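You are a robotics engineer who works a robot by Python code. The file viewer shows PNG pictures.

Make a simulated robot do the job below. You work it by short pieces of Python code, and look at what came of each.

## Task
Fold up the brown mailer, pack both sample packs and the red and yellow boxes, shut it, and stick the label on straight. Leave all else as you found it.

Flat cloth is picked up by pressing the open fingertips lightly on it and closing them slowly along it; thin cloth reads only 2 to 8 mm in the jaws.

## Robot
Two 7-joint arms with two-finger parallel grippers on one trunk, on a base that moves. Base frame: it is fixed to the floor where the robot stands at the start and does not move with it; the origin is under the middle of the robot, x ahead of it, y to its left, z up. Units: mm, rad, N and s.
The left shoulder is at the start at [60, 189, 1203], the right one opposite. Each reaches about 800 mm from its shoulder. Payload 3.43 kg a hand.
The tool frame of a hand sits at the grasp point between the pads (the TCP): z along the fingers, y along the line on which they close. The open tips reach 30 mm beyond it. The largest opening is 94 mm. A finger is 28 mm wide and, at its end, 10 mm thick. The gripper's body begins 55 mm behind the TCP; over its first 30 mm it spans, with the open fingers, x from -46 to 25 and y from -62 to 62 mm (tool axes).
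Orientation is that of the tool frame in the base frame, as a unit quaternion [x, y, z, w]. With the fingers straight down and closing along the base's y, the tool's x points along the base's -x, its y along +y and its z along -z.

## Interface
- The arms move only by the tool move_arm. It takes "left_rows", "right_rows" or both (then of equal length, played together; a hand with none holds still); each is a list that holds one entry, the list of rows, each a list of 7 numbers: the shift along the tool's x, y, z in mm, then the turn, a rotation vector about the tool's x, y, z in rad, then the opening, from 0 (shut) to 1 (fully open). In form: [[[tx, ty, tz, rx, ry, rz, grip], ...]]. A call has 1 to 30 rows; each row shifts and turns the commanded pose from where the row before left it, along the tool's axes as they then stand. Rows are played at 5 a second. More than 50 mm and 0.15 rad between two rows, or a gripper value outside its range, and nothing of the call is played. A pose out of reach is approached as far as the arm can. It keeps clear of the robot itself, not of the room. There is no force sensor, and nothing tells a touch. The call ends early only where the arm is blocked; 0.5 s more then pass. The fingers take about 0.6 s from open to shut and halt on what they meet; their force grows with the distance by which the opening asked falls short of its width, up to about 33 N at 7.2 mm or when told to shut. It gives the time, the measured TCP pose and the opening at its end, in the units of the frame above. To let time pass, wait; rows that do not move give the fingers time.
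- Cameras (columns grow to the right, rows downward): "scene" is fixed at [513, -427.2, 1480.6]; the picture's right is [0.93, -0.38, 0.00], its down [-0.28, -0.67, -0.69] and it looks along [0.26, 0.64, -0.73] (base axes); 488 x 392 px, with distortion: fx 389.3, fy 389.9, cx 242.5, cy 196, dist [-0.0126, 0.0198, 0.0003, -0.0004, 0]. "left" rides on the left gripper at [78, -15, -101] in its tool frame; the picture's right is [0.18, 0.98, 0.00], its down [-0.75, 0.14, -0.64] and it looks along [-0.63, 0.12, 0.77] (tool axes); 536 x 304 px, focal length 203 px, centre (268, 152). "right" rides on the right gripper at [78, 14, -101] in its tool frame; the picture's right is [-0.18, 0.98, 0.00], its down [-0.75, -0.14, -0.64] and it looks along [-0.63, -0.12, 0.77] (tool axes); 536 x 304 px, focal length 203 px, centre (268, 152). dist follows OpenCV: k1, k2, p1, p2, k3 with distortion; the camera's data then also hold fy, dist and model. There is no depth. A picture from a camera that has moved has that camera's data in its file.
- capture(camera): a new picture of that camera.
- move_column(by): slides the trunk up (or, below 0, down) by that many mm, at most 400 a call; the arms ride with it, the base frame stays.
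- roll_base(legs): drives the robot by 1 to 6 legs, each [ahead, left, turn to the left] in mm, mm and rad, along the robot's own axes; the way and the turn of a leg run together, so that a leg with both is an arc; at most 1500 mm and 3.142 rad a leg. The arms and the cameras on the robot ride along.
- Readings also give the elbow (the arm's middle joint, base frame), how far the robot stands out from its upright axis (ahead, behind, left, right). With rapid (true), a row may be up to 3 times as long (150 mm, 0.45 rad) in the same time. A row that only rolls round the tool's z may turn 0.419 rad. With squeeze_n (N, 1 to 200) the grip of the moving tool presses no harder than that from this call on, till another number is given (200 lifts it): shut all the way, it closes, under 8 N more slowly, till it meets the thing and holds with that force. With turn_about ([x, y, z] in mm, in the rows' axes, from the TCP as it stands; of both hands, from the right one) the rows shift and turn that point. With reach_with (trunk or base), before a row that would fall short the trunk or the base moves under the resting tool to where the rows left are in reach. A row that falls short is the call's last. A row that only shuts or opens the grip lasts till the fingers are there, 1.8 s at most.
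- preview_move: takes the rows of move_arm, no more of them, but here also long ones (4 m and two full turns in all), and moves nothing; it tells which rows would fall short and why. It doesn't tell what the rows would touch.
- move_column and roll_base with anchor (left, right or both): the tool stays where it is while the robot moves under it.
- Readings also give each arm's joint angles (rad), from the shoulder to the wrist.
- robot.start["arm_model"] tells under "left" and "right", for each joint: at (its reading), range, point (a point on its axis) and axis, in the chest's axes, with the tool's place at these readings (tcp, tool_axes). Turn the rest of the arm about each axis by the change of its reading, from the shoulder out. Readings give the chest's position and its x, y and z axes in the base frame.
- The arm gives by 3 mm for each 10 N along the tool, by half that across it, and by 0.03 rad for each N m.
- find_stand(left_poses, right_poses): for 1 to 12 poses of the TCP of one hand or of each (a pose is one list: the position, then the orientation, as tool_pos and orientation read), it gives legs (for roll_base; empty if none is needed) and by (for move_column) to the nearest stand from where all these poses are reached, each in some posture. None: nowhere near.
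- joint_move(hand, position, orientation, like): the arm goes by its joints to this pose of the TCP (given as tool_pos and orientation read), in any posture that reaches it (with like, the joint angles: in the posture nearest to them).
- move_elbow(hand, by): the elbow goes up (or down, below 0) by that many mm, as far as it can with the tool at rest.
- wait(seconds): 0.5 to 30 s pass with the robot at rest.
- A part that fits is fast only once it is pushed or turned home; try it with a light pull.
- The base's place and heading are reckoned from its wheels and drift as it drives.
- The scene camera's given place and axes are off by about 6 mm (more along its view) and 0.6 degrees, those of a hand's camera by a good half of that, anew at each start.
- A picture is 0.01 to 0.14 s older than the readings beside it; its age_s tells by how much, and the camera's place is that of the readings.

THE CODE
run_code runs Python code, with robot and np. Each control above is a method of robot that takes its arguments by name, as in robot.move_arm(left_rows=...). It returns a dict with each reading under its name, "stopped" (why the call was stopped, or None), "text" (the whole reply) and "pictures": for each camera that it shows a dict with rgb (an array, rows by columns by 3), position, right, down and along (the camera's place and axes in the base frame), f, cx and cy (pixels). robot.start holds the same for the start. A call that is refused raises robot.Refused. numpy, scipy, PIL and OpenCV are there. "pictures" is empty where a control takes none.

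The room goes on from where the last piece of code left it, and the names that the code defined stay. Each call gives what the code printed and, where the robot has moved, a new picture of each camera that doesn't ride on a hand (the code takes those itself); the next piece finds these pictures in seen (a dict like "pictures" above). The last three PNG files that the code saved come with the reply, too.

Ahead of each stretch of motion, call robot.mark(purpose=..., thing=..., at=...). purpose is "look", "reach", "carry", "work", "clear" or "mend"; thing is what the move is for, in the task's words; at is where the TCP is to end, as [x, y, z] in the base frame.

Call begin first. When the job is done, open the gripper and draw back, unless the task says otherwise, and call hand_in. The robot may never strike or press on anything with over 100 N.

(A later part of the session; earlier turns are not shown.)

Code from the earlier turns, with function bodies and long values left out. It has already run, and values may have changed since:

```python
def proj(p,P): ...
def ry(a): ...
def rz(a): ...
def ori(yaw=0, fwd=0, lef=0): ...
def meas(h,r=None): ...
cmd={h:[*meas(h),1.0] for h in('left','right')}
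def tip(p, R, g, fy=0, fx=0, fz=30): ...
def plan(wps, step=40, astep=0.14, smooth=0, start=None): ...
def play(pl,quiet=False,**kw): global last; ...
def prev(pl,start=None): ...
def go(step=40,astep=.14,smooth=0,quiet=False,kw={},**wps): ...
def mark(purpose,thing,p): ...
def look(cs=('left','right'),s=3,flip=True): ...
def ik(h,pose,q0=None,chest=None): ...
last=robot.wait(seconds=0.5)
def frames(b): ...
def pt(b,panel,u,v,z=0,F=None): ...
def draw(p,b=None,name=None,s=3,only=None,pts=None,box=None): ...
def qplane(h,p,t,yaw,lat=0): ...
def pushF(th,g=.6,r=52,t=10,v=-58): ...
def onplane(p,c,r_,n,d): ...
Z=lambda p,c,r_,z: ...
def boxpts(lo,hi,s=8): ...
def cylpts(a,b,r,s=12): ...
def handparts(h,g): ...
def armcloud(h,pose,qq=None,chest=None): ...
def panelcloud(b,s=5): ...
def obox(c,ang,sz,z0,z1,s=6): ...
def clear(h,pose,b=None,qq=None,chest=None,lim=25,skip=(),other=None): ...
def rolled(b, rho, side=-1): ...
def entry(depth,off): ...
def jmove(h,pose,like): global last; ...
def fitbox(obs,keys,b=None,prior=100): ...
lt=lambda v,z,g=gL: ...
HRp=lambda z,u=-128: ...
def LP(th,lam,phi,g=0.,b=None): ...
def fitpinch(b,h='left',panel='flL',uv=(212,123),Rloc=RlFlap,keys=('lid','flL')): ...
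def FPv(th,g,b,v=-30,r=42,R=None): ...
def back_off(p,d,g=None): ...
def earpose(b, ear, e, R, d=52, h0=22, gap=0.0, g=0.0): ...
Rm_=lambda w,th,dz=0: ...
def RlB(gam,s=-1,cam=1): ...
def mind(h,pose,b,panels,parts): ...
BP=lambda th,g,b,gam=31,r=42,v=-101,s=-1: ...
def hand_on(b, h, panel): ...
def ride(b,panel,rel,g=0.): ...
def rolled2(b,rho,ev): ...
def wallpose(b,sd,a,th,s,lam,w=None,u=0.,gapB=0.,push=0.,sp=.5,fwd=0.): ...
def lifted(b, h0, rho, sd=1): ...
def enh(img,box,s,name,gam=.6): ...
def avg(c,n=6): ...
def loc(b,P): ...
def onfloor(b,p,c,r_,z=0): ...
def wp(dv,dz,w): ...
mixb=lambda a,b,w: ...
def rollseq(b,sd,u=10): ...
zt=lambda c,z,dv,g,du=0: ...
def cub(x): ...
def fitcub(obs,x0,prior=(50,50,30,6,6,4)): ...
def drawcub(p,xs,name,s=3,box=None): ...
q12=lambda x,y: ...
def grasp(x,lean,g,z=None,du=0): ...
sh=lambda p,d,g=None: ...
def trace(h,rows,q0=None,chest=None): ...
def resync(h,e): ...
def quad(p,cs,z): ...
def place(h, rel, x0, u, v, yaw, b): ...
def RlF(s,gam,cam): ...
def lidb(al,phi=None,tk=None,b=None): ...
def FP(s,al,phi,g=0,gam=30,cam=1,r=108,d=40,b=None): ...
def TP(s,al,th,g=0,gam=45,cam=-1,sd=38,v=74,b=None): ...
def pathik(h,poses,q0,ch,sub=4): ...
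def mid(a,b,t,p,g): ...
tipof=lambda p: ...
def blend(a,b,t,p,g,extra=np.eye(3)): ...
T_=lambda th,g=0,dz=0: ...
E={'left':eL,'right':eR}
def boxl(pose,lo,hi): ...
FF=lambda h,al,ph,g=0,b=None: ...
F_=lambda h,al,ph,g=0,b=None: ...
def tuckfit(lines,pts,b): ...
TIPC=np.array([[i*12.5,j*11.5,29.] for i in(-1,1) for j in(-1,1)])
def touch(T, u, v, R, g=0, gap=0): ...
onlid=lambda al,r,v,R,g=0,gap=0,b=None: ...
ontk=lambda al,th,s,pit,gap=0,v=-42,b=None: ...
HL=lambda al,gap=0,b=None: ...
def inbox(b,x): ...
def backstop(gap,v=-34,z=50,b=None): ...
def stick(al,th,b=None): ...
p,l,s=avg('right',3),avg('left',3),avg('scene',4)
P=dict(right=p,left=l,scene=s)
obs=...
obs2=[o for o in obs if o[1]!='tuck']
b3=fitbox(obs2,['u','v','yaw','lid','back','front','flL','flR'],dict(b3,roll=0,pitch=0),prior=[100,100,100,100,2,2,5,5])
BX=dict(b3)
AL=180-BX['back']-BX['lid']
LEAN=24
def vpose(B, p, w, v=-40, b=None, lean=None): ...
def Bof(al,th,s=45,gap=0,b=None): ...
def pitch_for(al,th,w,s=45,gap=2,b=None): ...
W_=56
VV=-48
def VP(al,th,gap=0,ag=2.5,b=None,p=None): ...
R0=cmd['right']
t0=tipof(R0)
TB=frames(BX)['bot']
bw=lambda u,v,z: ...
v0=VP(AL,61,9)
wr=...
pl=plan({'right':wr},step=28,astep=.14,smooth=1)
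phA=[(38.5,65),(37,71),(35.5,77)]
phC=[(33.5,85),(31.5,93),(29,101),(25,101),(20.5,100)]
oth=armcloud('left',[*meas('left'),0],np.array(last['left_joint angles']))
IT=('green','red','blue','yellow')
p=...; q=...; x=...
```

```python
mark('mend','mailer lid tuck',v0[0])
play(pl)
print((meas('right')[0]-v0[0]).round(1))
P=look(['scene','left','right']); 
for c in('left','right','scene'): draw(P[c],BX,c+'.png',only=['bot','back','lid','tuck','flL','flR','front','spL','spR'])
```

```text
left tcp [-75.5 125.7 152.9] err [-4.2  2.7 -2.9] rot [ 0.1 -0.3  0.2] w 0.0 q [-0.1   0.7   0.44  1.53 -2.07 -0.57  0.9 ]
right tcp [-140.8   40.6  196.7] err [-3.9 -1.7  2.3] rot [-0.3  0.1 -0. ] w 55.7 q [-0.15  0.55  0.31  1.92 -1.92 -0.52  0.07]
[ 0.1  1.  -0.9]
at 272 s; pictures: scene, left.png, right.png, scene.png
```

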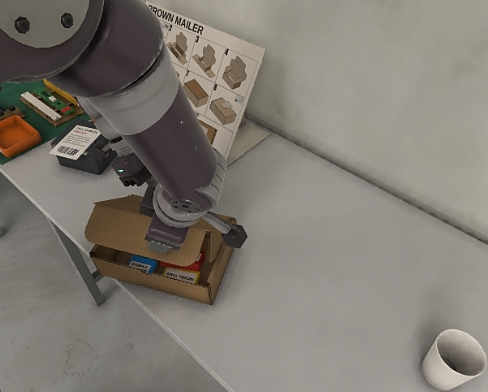

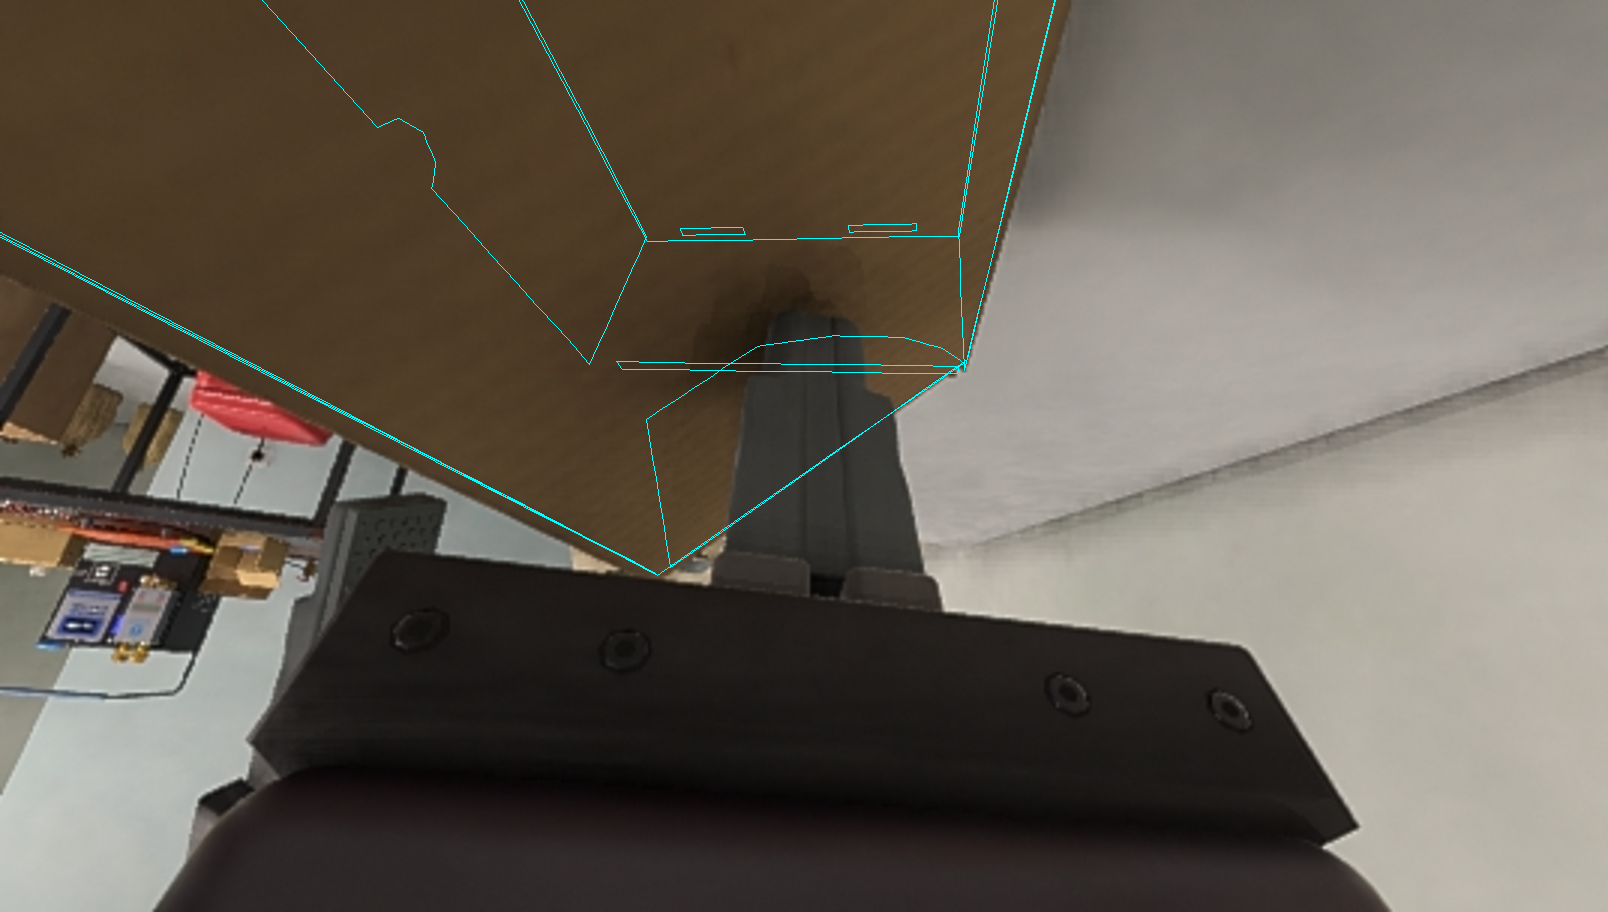

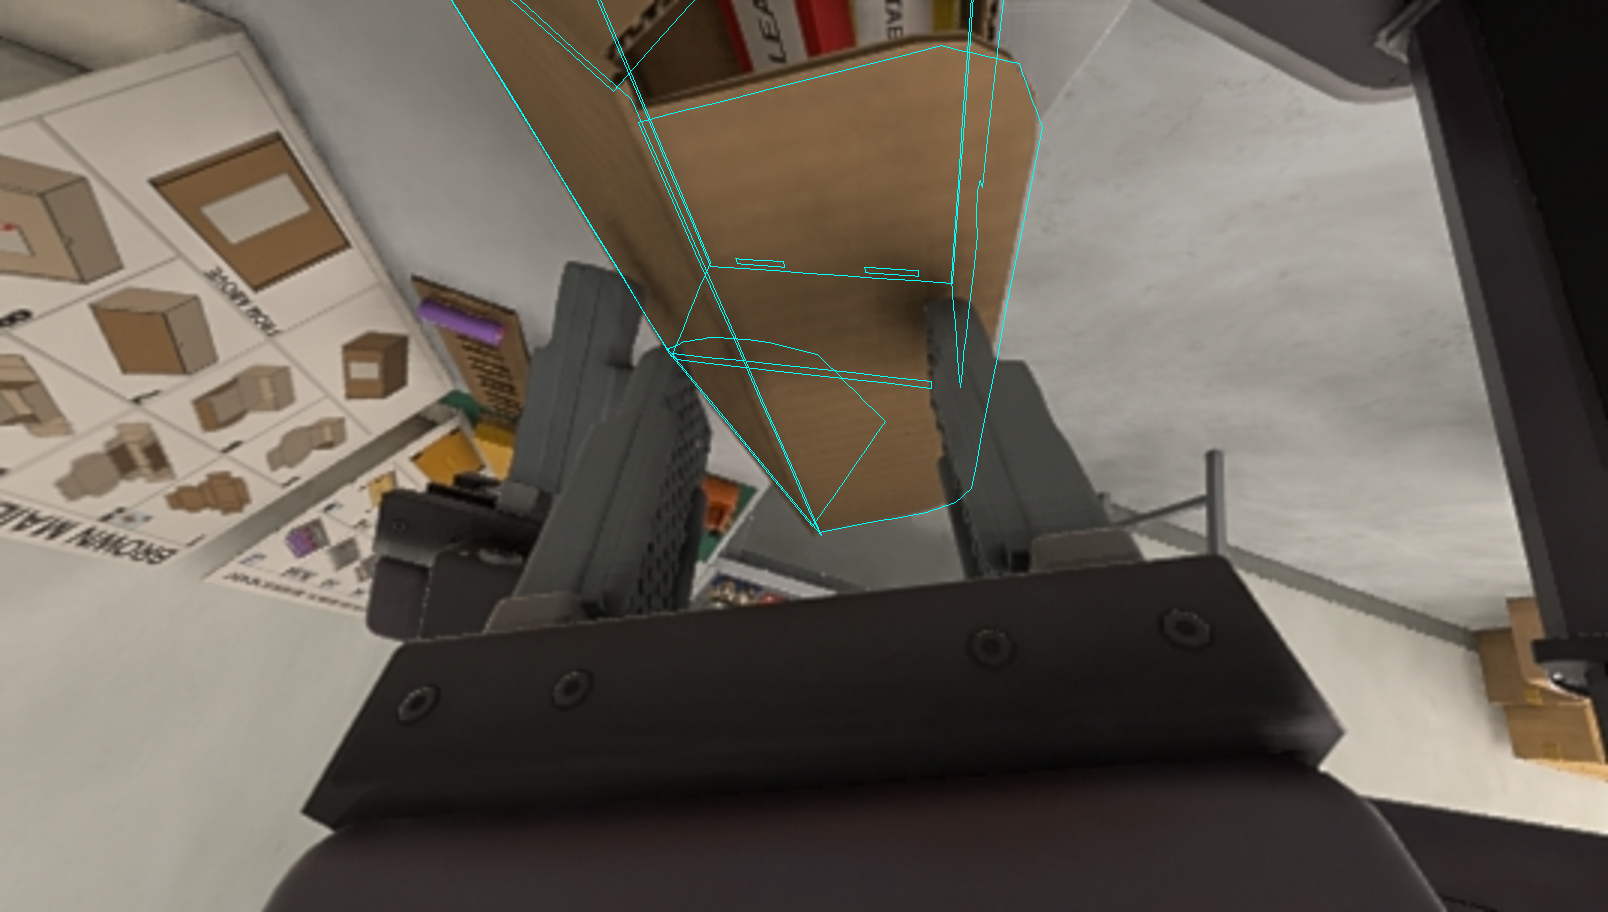

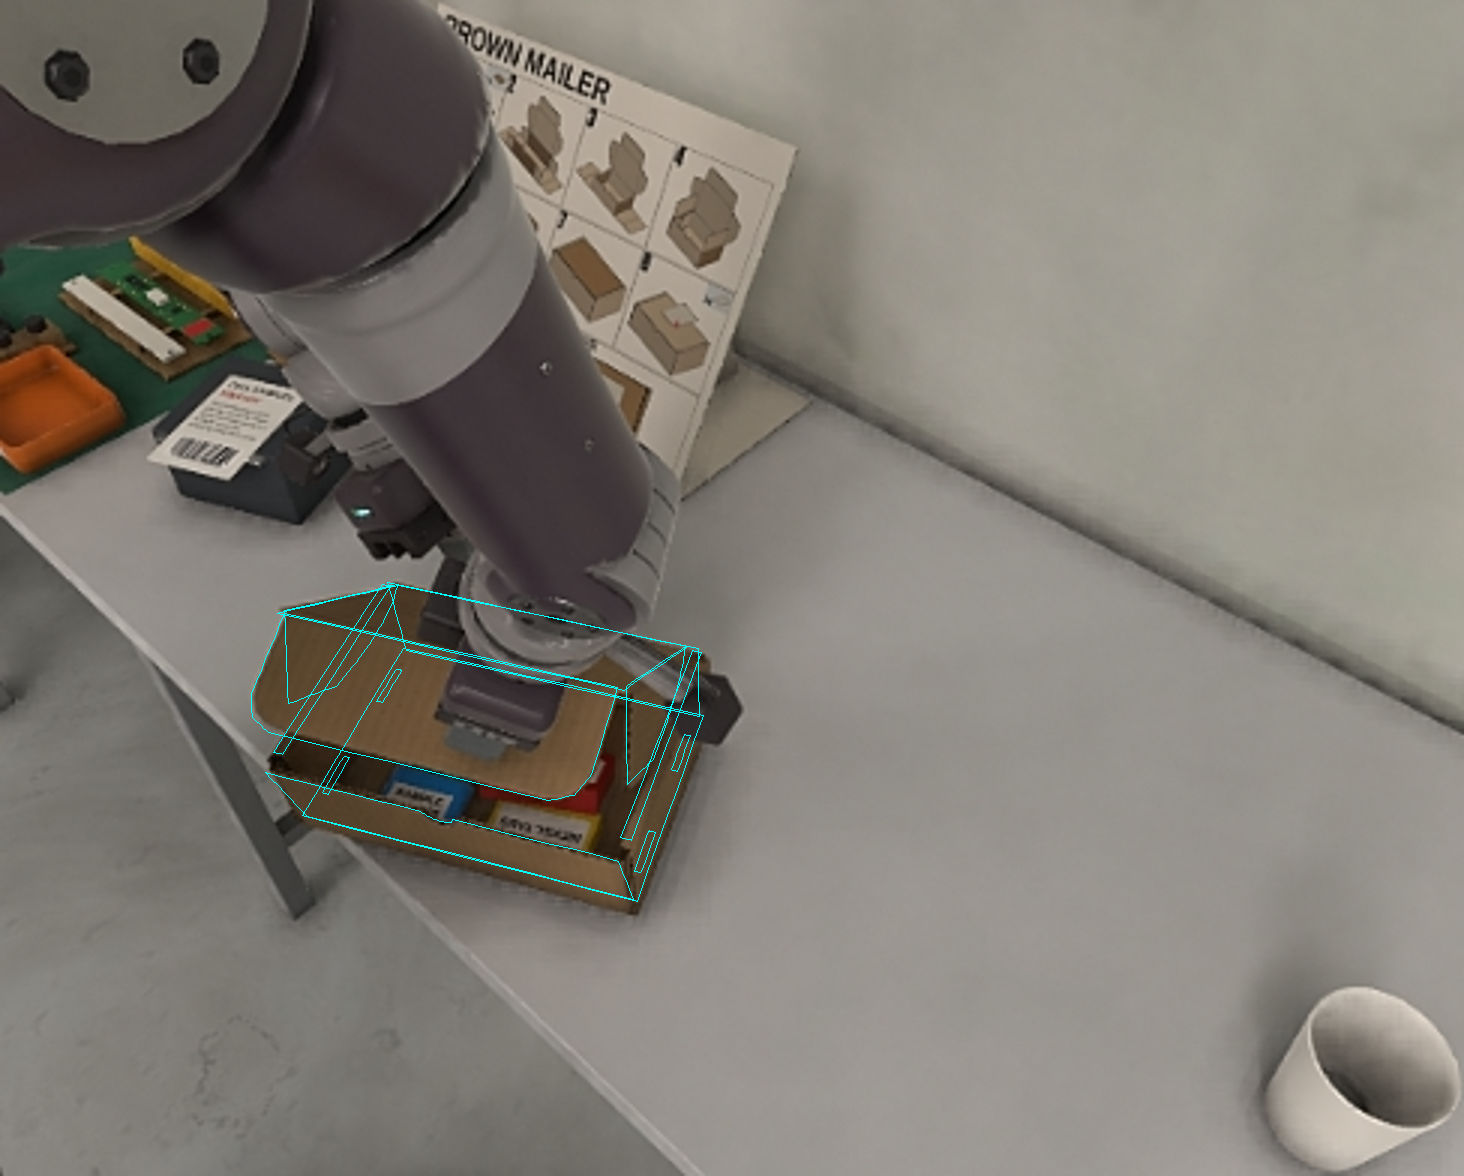

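```python
s=avg('scene',8); p=avg('right',4)
enh(s['rgb'],(110,235,220,300),12,'a.png',.8)
enh(p['rgb'],(190,0,350,50),9,'b.png',.8)
```

```text
at 272 s; pictures: a.png, b.png
```

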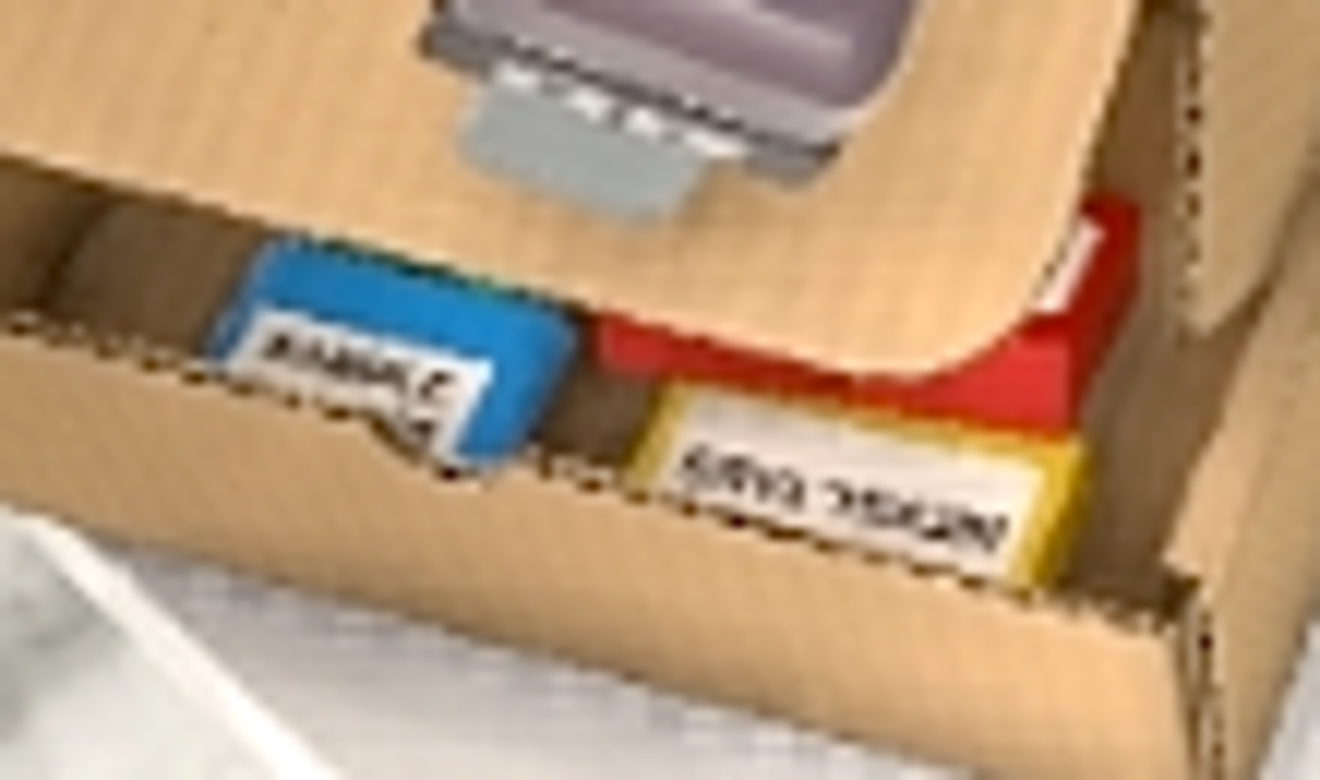

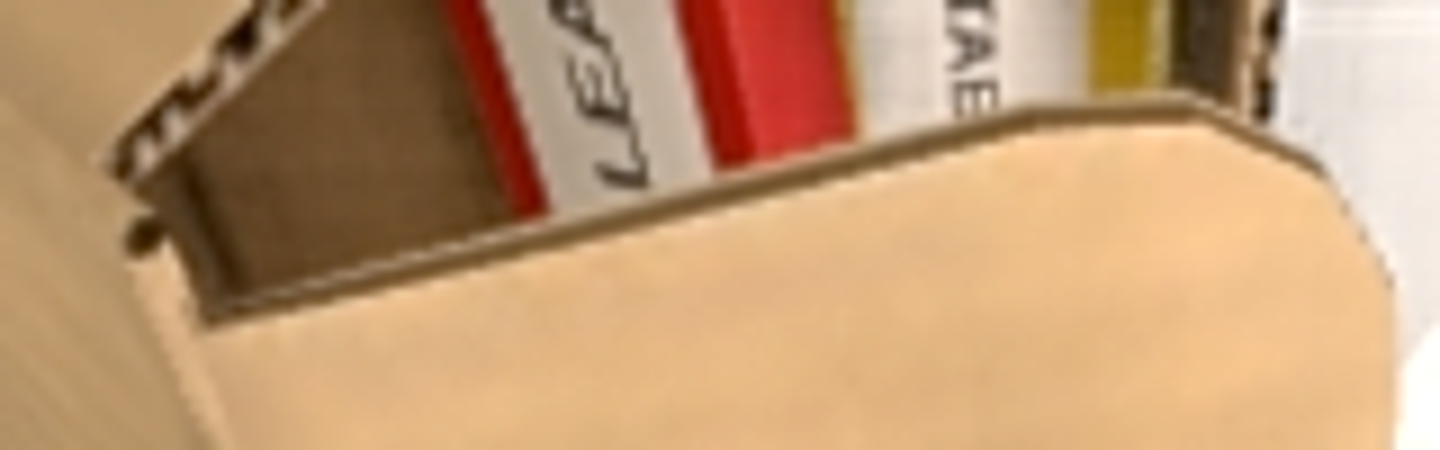

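```python
bT=dict(BX,back=85,front=82,u=BX['u']-4.0*np.cos(np.radians(26)),v=BX['v']-4.0*np.sin(np.radians(26)),lid=180-85-AL)
def bz(pic,c,r,z,o,k): return inbox(bT,onplane(pic,(o[0]+c/k-.5+.5)*3,(o[1]+r/k)*3,[0,0,1],z)).round(1)
for n,c,r,z in(('blue far L',280,240,13),('blue far R',570,315,11),('yel far R',1075,445,15),('yel far L',670,385,15),('red far R top',1135,205,19),('red near R top',1065,335,33)):
    print(n,bz(s,c,r,z,(110,235),12))
for n,c,r,z in(('yel front top',1150,50,15),('yel front bottom',1172,50,0),('yel label far',855,50,15),('red far',470,50,19)):
    print(n,bz(p,c,r,z,(190,0),9))
```

```text
blue far L [-24.6  66.6  13. ]
blue far R [-24.3  13.8  11. ]
yel far R [-27.8 -77.8  15. ]
yel far L [-34.8  -9.4  15. ]
red far R top [ 17.1 -73.   19. ]
red near R top [-19.  -74.5  33. ]
yel front top [-66.7 -33.5  15. ]
yel front bottom [-67.8 -25.    0. ]
yel label far [-31.8 -34.7  15. ]
red far [ 15.8 -38.6  19. ]
at 272 s; pictures: none, as the robot has not moved
```

```python
E['right']=meas('right')[0]-cmd['right'][0]
def campos(pose,h='right'): return pose[0]+pose[1]@np.array([78,14 if h=='right' else -15,-101.])
for ln,pp in((24,72),(40,72),(42,76)):
    v1=vpose(Bof(AL,61,45,10),pp,W_,VV,lean=ln); print(ln,inbox(bT,campos(v1)).round(),clear('right',v1,BX,lim=15,skip=IT,other=oth))
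v1=vpose(Bof(AL,61,45,10),76,W_,VV,lean=42)
cam=dict(P['right']); Rm=v1[1]@meas('right')[1].T
cam.update(position=campos(v1),right=Rm@np.array(cam['right']),down=Rm@np.array(cam['down']),along=Rm@np.array(cam['along']))
print([ (3*proj(cam,pt(bT,'bot',-74,v,14))[0]).round() for v in(-40,15,40,65)],[(3*proj(cam,pt(bT,'tuck',u,-103))[0]).round() for u in(297,347)])
prev(plan({'right':[sh(v1,-E['right'])]}));
```

```text
24 [ -94. -162.  252.] finger-lid 14, finger-tuck 10
40 [ -83. -183.  219.] finger-lid 14, finger-tuck 9
42 [ -78. -185.  214.] finger-lid 12, finger-tuck 9
[array([ 951., -193.]), array([936., -13.]), array([931.,  42.]), array([927.,  87.])] [array([622., 183.]), array([943.,  78.])]
3 rows: every row is in reach
at 272 s; pictures: scene
```

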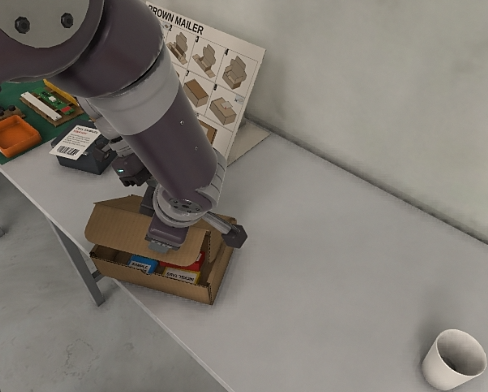

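```python
mark('look','blue sample pack in the mailer',v1[0])
go(right=[sh(v1,-E['right'])])
p=avg('right',6); P['right']=p
draw(p,bT,'right.png',only=['bot','front','tuck','spL','spR'])
enh(p['rgb'],(230,0,360,45),11,'b.png',.7)
```

```text
left tcp [-75.3 125.6 152.9] err [-3.9  2.6 -2.9] rot [ 0.3 -0.4  0.2] w 0.0 q [-0.1   0.7   0.44  1.53 -2.07 -0.57  0.9 ]
right tcp [-133.7   32.1  196.3] err [-3.3 -1.8  3.3] rot [ 0.1 -0.1 -0.2] w 55.7 q [-0.01  0.75  0.23  1.75 -2.1  -0.91  0.15]
at 273 s; pictures: scene, right.png, b.png
```

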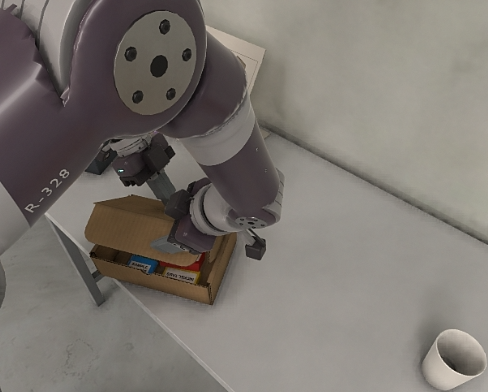

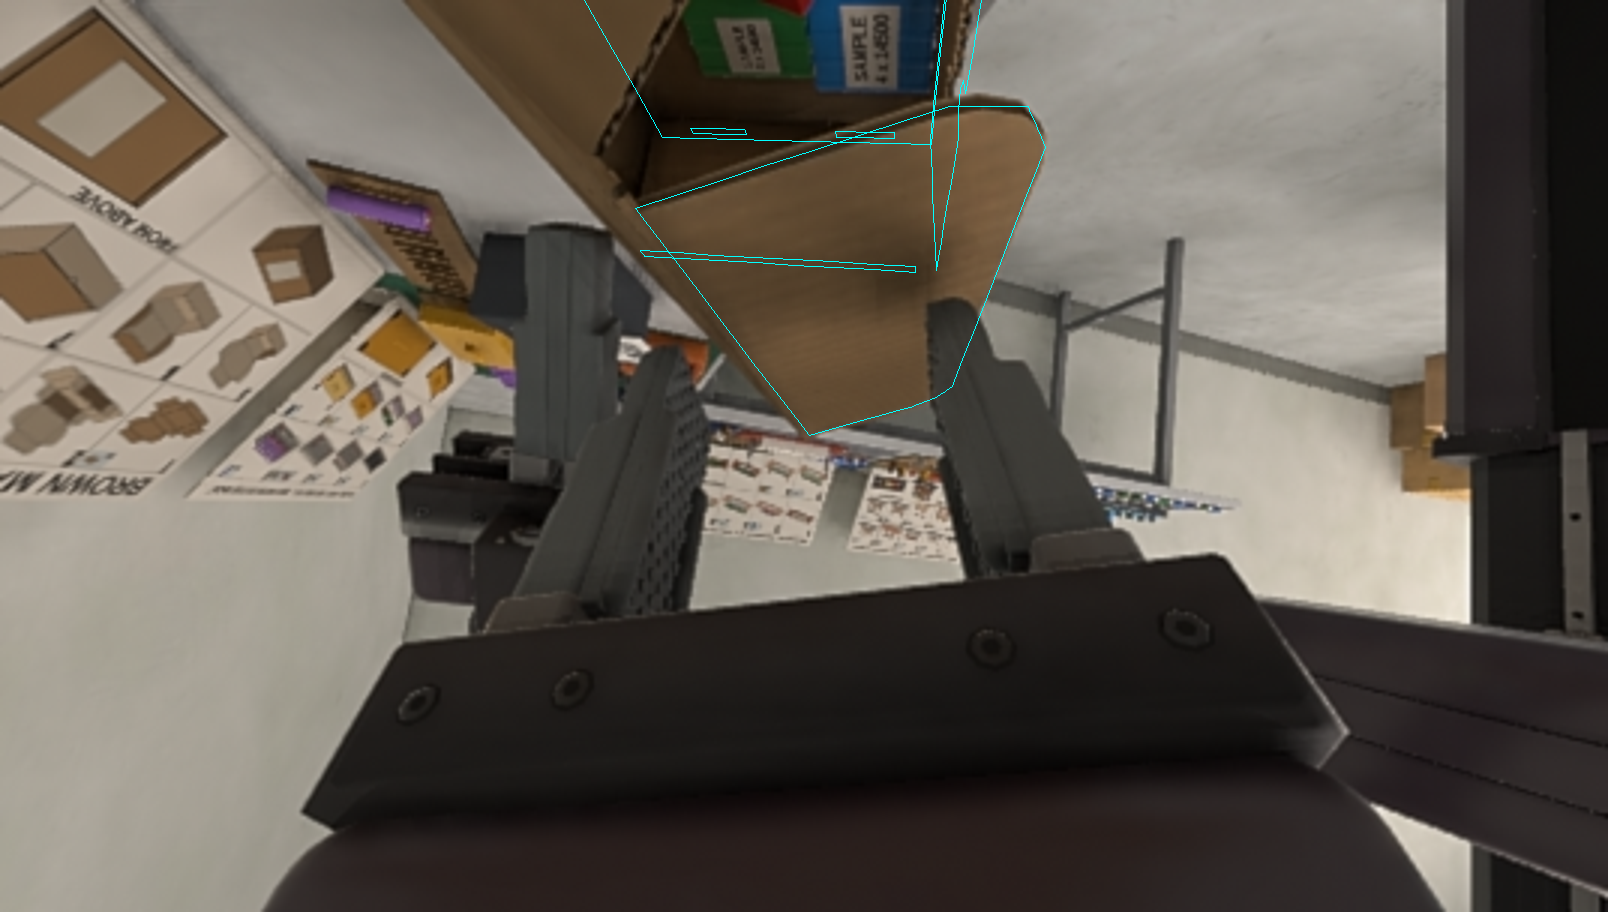

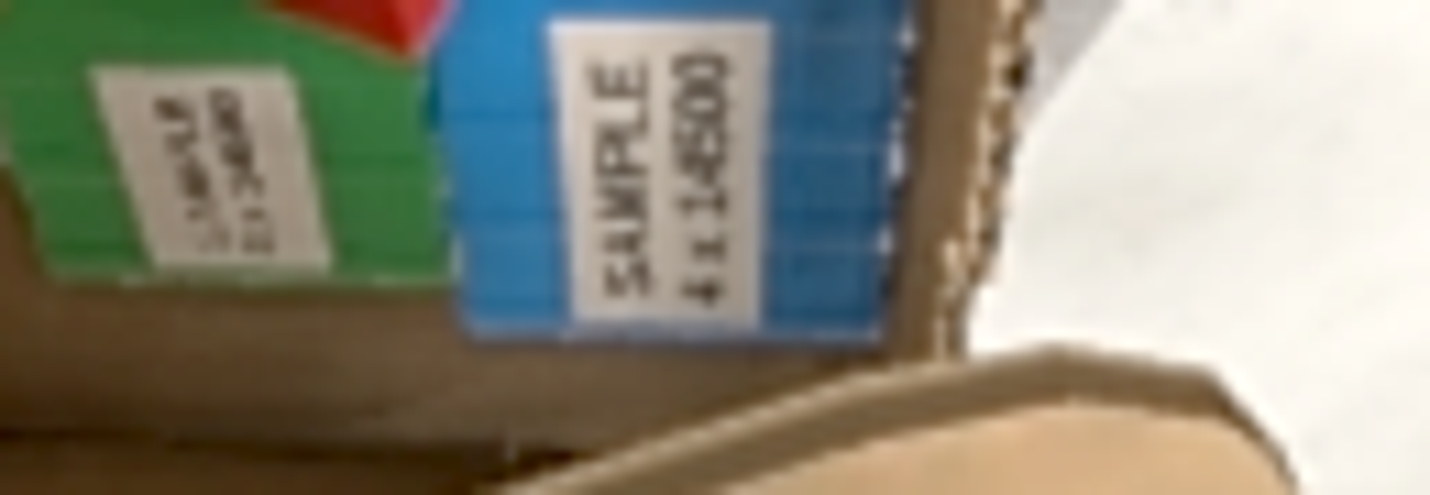

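```python
LEAN=40; BX=dict(bT)
E['right']=.5*(meas('right')[0]-cmd['right'][0]+np.array([-4,-2.3,2.8]))
def VP(al,th,gap=0,ag=2.5,b=None,p=None):
    p=p or min(74,pitch_for(al,th,W_,gap=ag,b=b)[0]); return vpose(Bof(al,th,45,gap,b),p,W_,VV,b)
r=prev({'right':[sh(VP(*x),-E['right']) for x in phA+phC]})
for x in phA[-1:]+phC: print(x,clear('right',VP(*x),lidb(x[0],87,x[1]),lim=16,skip=IT,other=oth if x in phA else None))
mark('work','mailer lid tuck',VP(20.5,100)[0])
go(right=[sh(VP(*x),-E['right']) for x in phA],step=10,astep=.08)
print((meas('right')[0]-VP(*phA[-1])[0]).round(1))
P=look(['scene','left','right']); 
for c in('left','right','scene'): draw(P[c],lidb(35.5,86,77),c+'.png',only=['back','lid','tuck','flL','flR','front','spL','spR'])
```

```text
8 rows: every row is in reach
(35.5, 77) finger-lid 5, finger-tuck 3
(33.5, 85) finger-lid 5, finger-tuck 3
(31.5, 93) finger-lid 5, finger-tuck 3
(29, 101) finger-lid 5, finger-tuck 3
(25, 101) finger-lid 5, finger-tuck 3
(20.5, 100) finger-front 4, finger-lid 5, finger-tuck 3
left tcp [-75.5 125.4 152.8] err [-4.2  2.4 -3. ] rot [ 0.2 -0.3  0.2] w 0.0 q [-0.1   0.7   0.44  1.53 -2.07 -0.58  0.9 ]
right tcp [-135.3   31.4  167.3] err [-4.3 -3.8  3.3] rot [-0.2 -0.  -0. ] w 55.9 q [ 0.    0.75  0.34  1.76 -1.88 -0.83 -0.17]
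[-0.7 -1.8  0.2]
at 274 s; pictures: scene, left.png, right.png, scene.png
```

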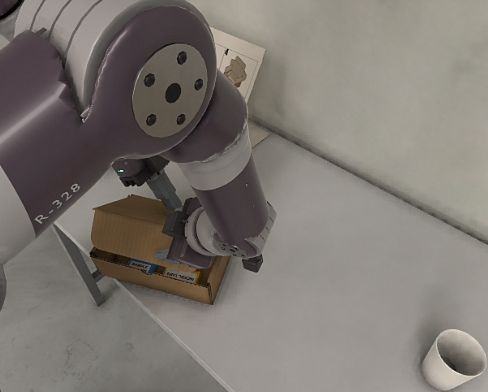

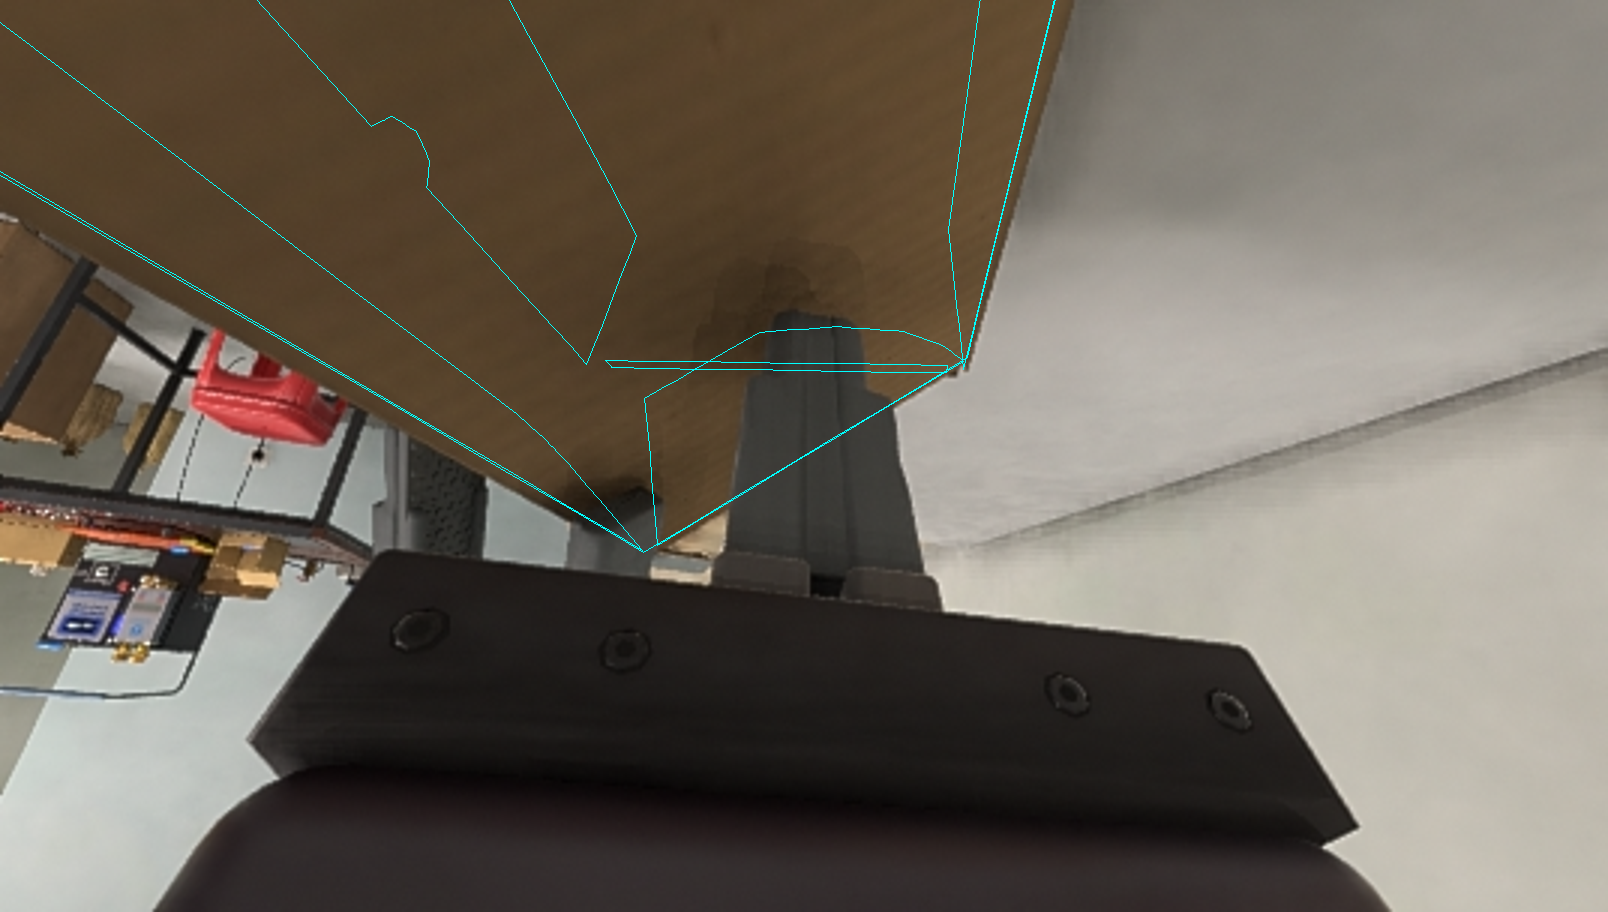

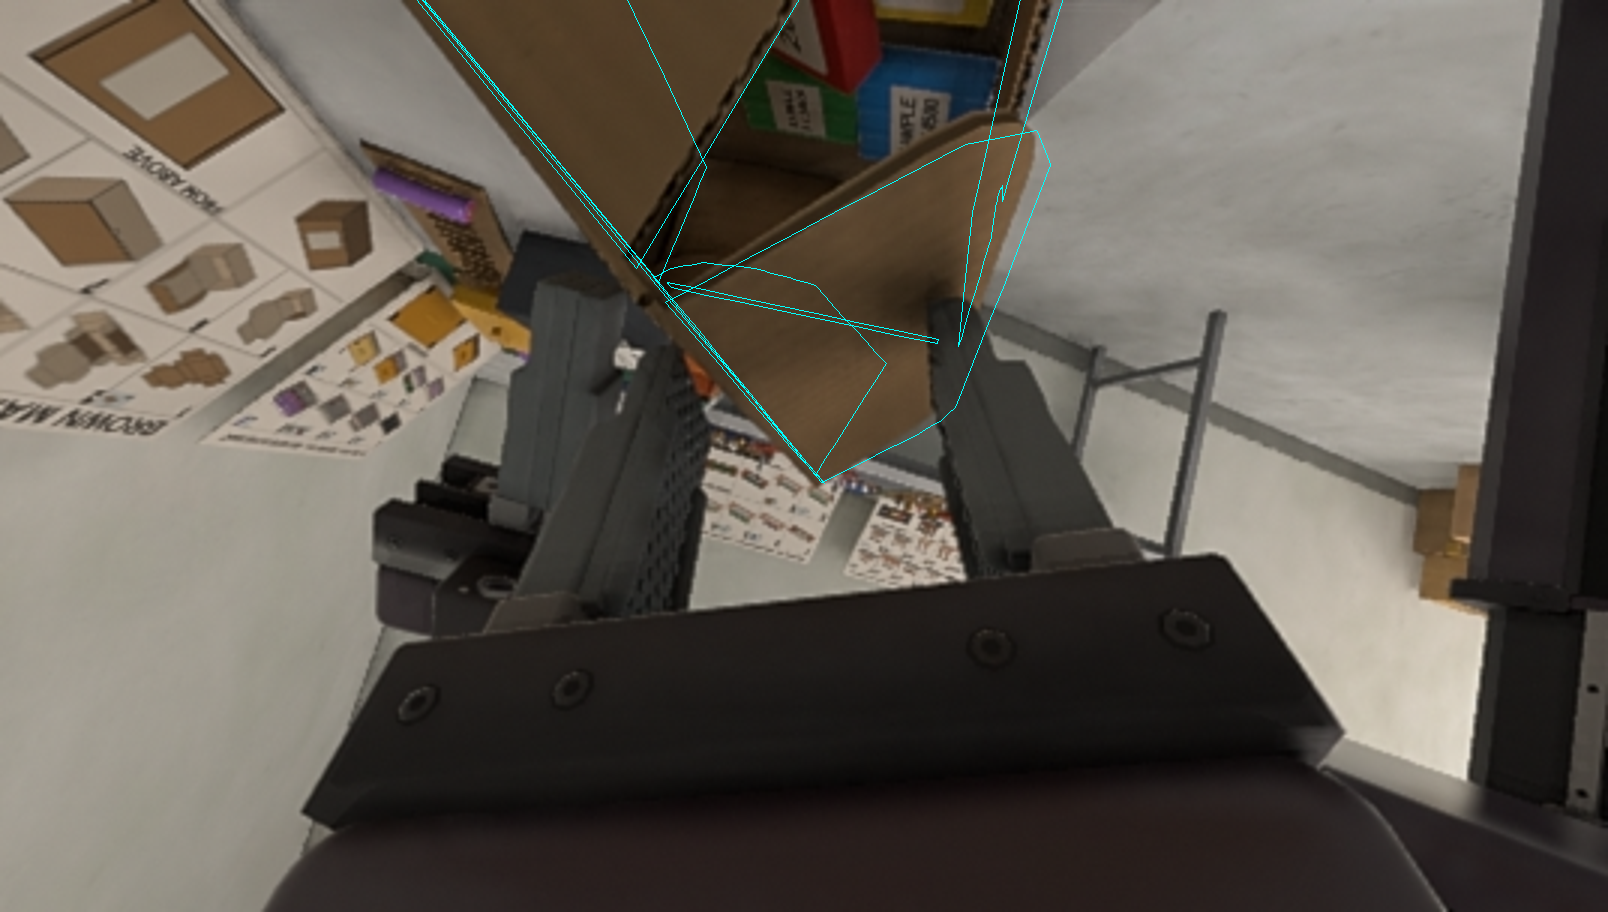

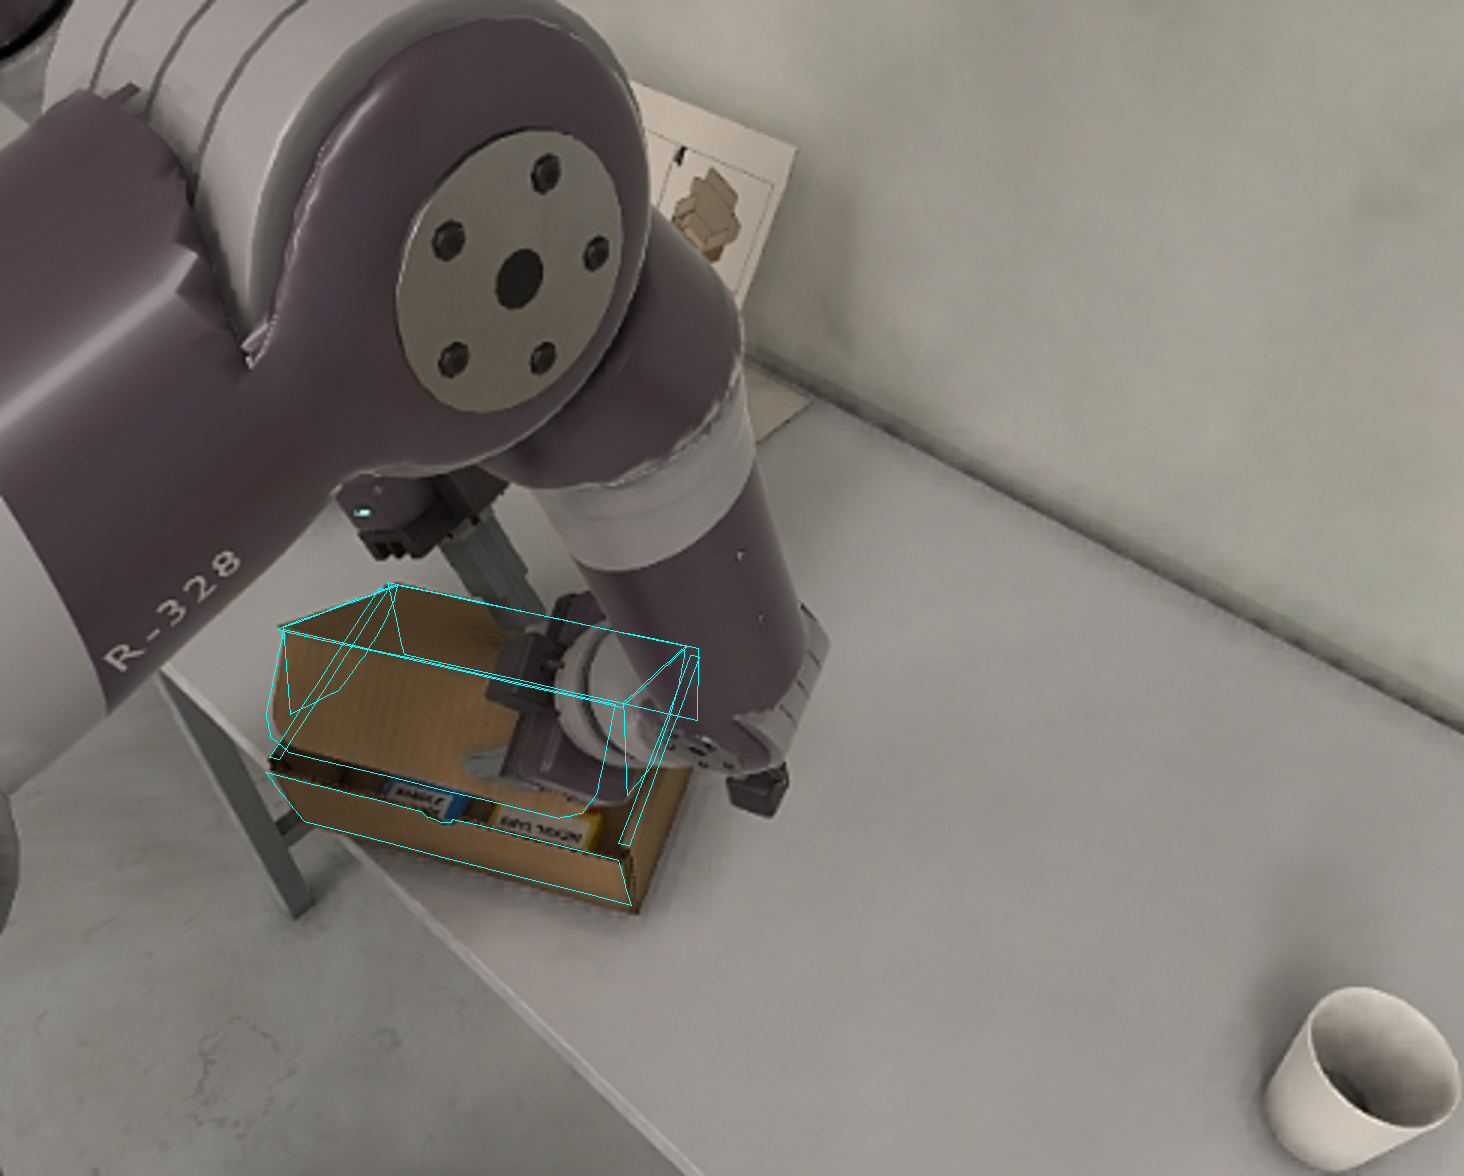

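```python
E['left']=np.array([-3.5,1.5,-2.3]); RB=cmd['left'][1]
def backstop(gap,v=-44,z=50,b=None):
    b=b or BX; T=frames(b)['bot']; hu=inbox(b,pt(b,'back',148.5,0,-2.4))[0]
    return tip((T@[hu+12.5+gap,v,z,1])[:3],RB,0)
L0=cmd['left']; bs=backstop(0); print(inbox(BX,tipof(meas('left'))).round(),tipof(bs).round())
wl=[sh(L0,rz(26)@[14,0,6]),sh(backstop(14,-26,108),-E['left']),sh(backstop(16,-40,62),-E['left']),sh(backstop(10),-E['left']),sh(backstop(4),-E['left'])]
pl=plan({'left':wl},step=26,astep=.14,smooth=1); pl['left'].append(sh(backstop(1),-E['left'])); r=prev(pl)
q=np.array(last['left_joint angles']); oth=armcloud('right',[*meas('right'),.6],np.array(last['right_joint angles']))
for p in pl['left']:
    q,e=ik('left',p,q); print(inbox(BX,tipof(p)).round(),q[4:].round(2),round(e,1),clear('left',sh(p,E['left']),lidb(36,86,82),q,lim=22,skip=IT,other=oth))
assert 'every row' in r['text']
mark('reach','mailer back wall',bs[0])
play(pl); print((meas('left')[0]-bs[0]).round(1))
P=look(['left']); draw(P['left'],lidb(36,86,82),'left.png',only=['back','lid']);
```

```text
[ 31. -16. 127.] [ -2. 114.  50.]
7 rows: every row is in reach
[ 57. -21. 131.] [-2.19 -0.64  1.02] 0.0 finger-lid 21
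[ 80. -24. 123.] [-2.25 -0.68  1.07] 0.0 
[101. -28. 112.] [-2.3  -0.72  1.12] 0.0 
[113. -34.  93.] [-2.33 -0.74  1.15] 0.0 
[114. -41.  70.] [-2.32 -0.73  1.15] 0.0 finger-back 16, finger-lid 16
[103. -47.  52.] [-2.27 -0.69  1.12] 0.0 finger-back 2, finger-lid 2, body-lid 18
[100. -47.  52.] [-2.26 -0.68  1.11] 0.0 finger-back 1, finger-lid 1, body-lid 16
left tcp [ -4.5 128.7  76.2] err [-4.6  0.8 -2.1] rot [ 0.2 -0.1  0.2] w 0.0 q [-0.08  1.14  0.28  1.14 -2.23 -0.66  1.07]
right tcp [-135.3   31.8  167.3] err [-4.4 -3.5  3.3] rot [-0.2  0.   0. ] w 55.7 q [ 0.    0.75  0.34  1.76 -1.88 -0.83 -0.17]
[-0.2 -0.3  0.2]
at 276 s; pictures: scene, left.png
```

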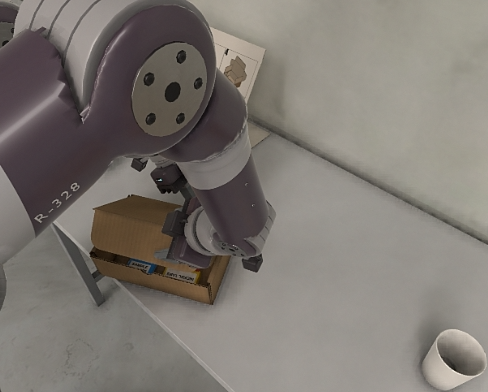

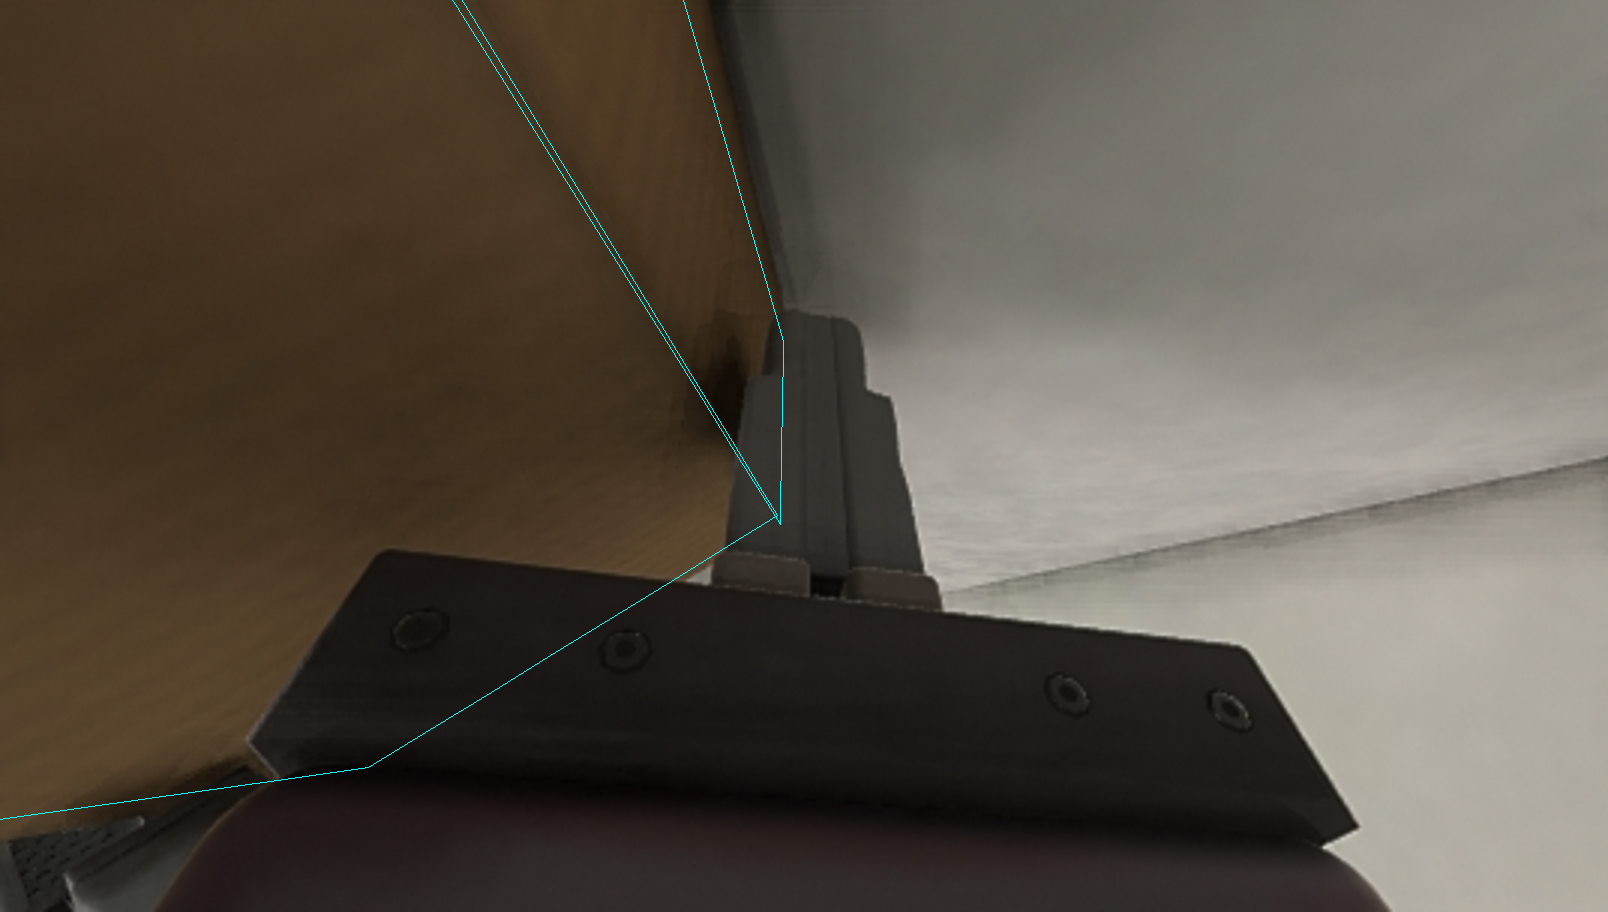

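```python
E['right']=meas('right')[0]-cmd['right'][0]
mark('work','mailer lid tuck',VP(21,96)[0])
go(right=[sh(VP(*x),-E['right']) for x in[(34,84),(32,91),(29,97)]],step=9,astep=.08)
print((meas('right')[0]-VP(29,97)[0]).round(1))
P=look(['scene','right']); 
for c in('right','scene'): draw(P[c],lidb(29,86,100),c+'.png',only=['back','lid','tuck','flL','flR','front','spL','spR'])
```

```text
left tcp [ -4.1 128.8  76.4] err [-4.2  0.9 -1.9] rot [ 0.2 -0.1  0.3] w 0.0 q [-0.08  1.14  0.28  1.14 -2.23 -0.66  1.07]
right tcp [-132.1   34.6  142. ] err [-3.  -2.6  3.1] rot [-0.2 -0.1 -0.1] w 55.9 q [ 0.02  0.78  0.44  1.73 -1.65 -0.86 -0.52]
[ 1.3  0.9 -0.2]
at 277 s; pictures: scene, right.png, scene.png
```

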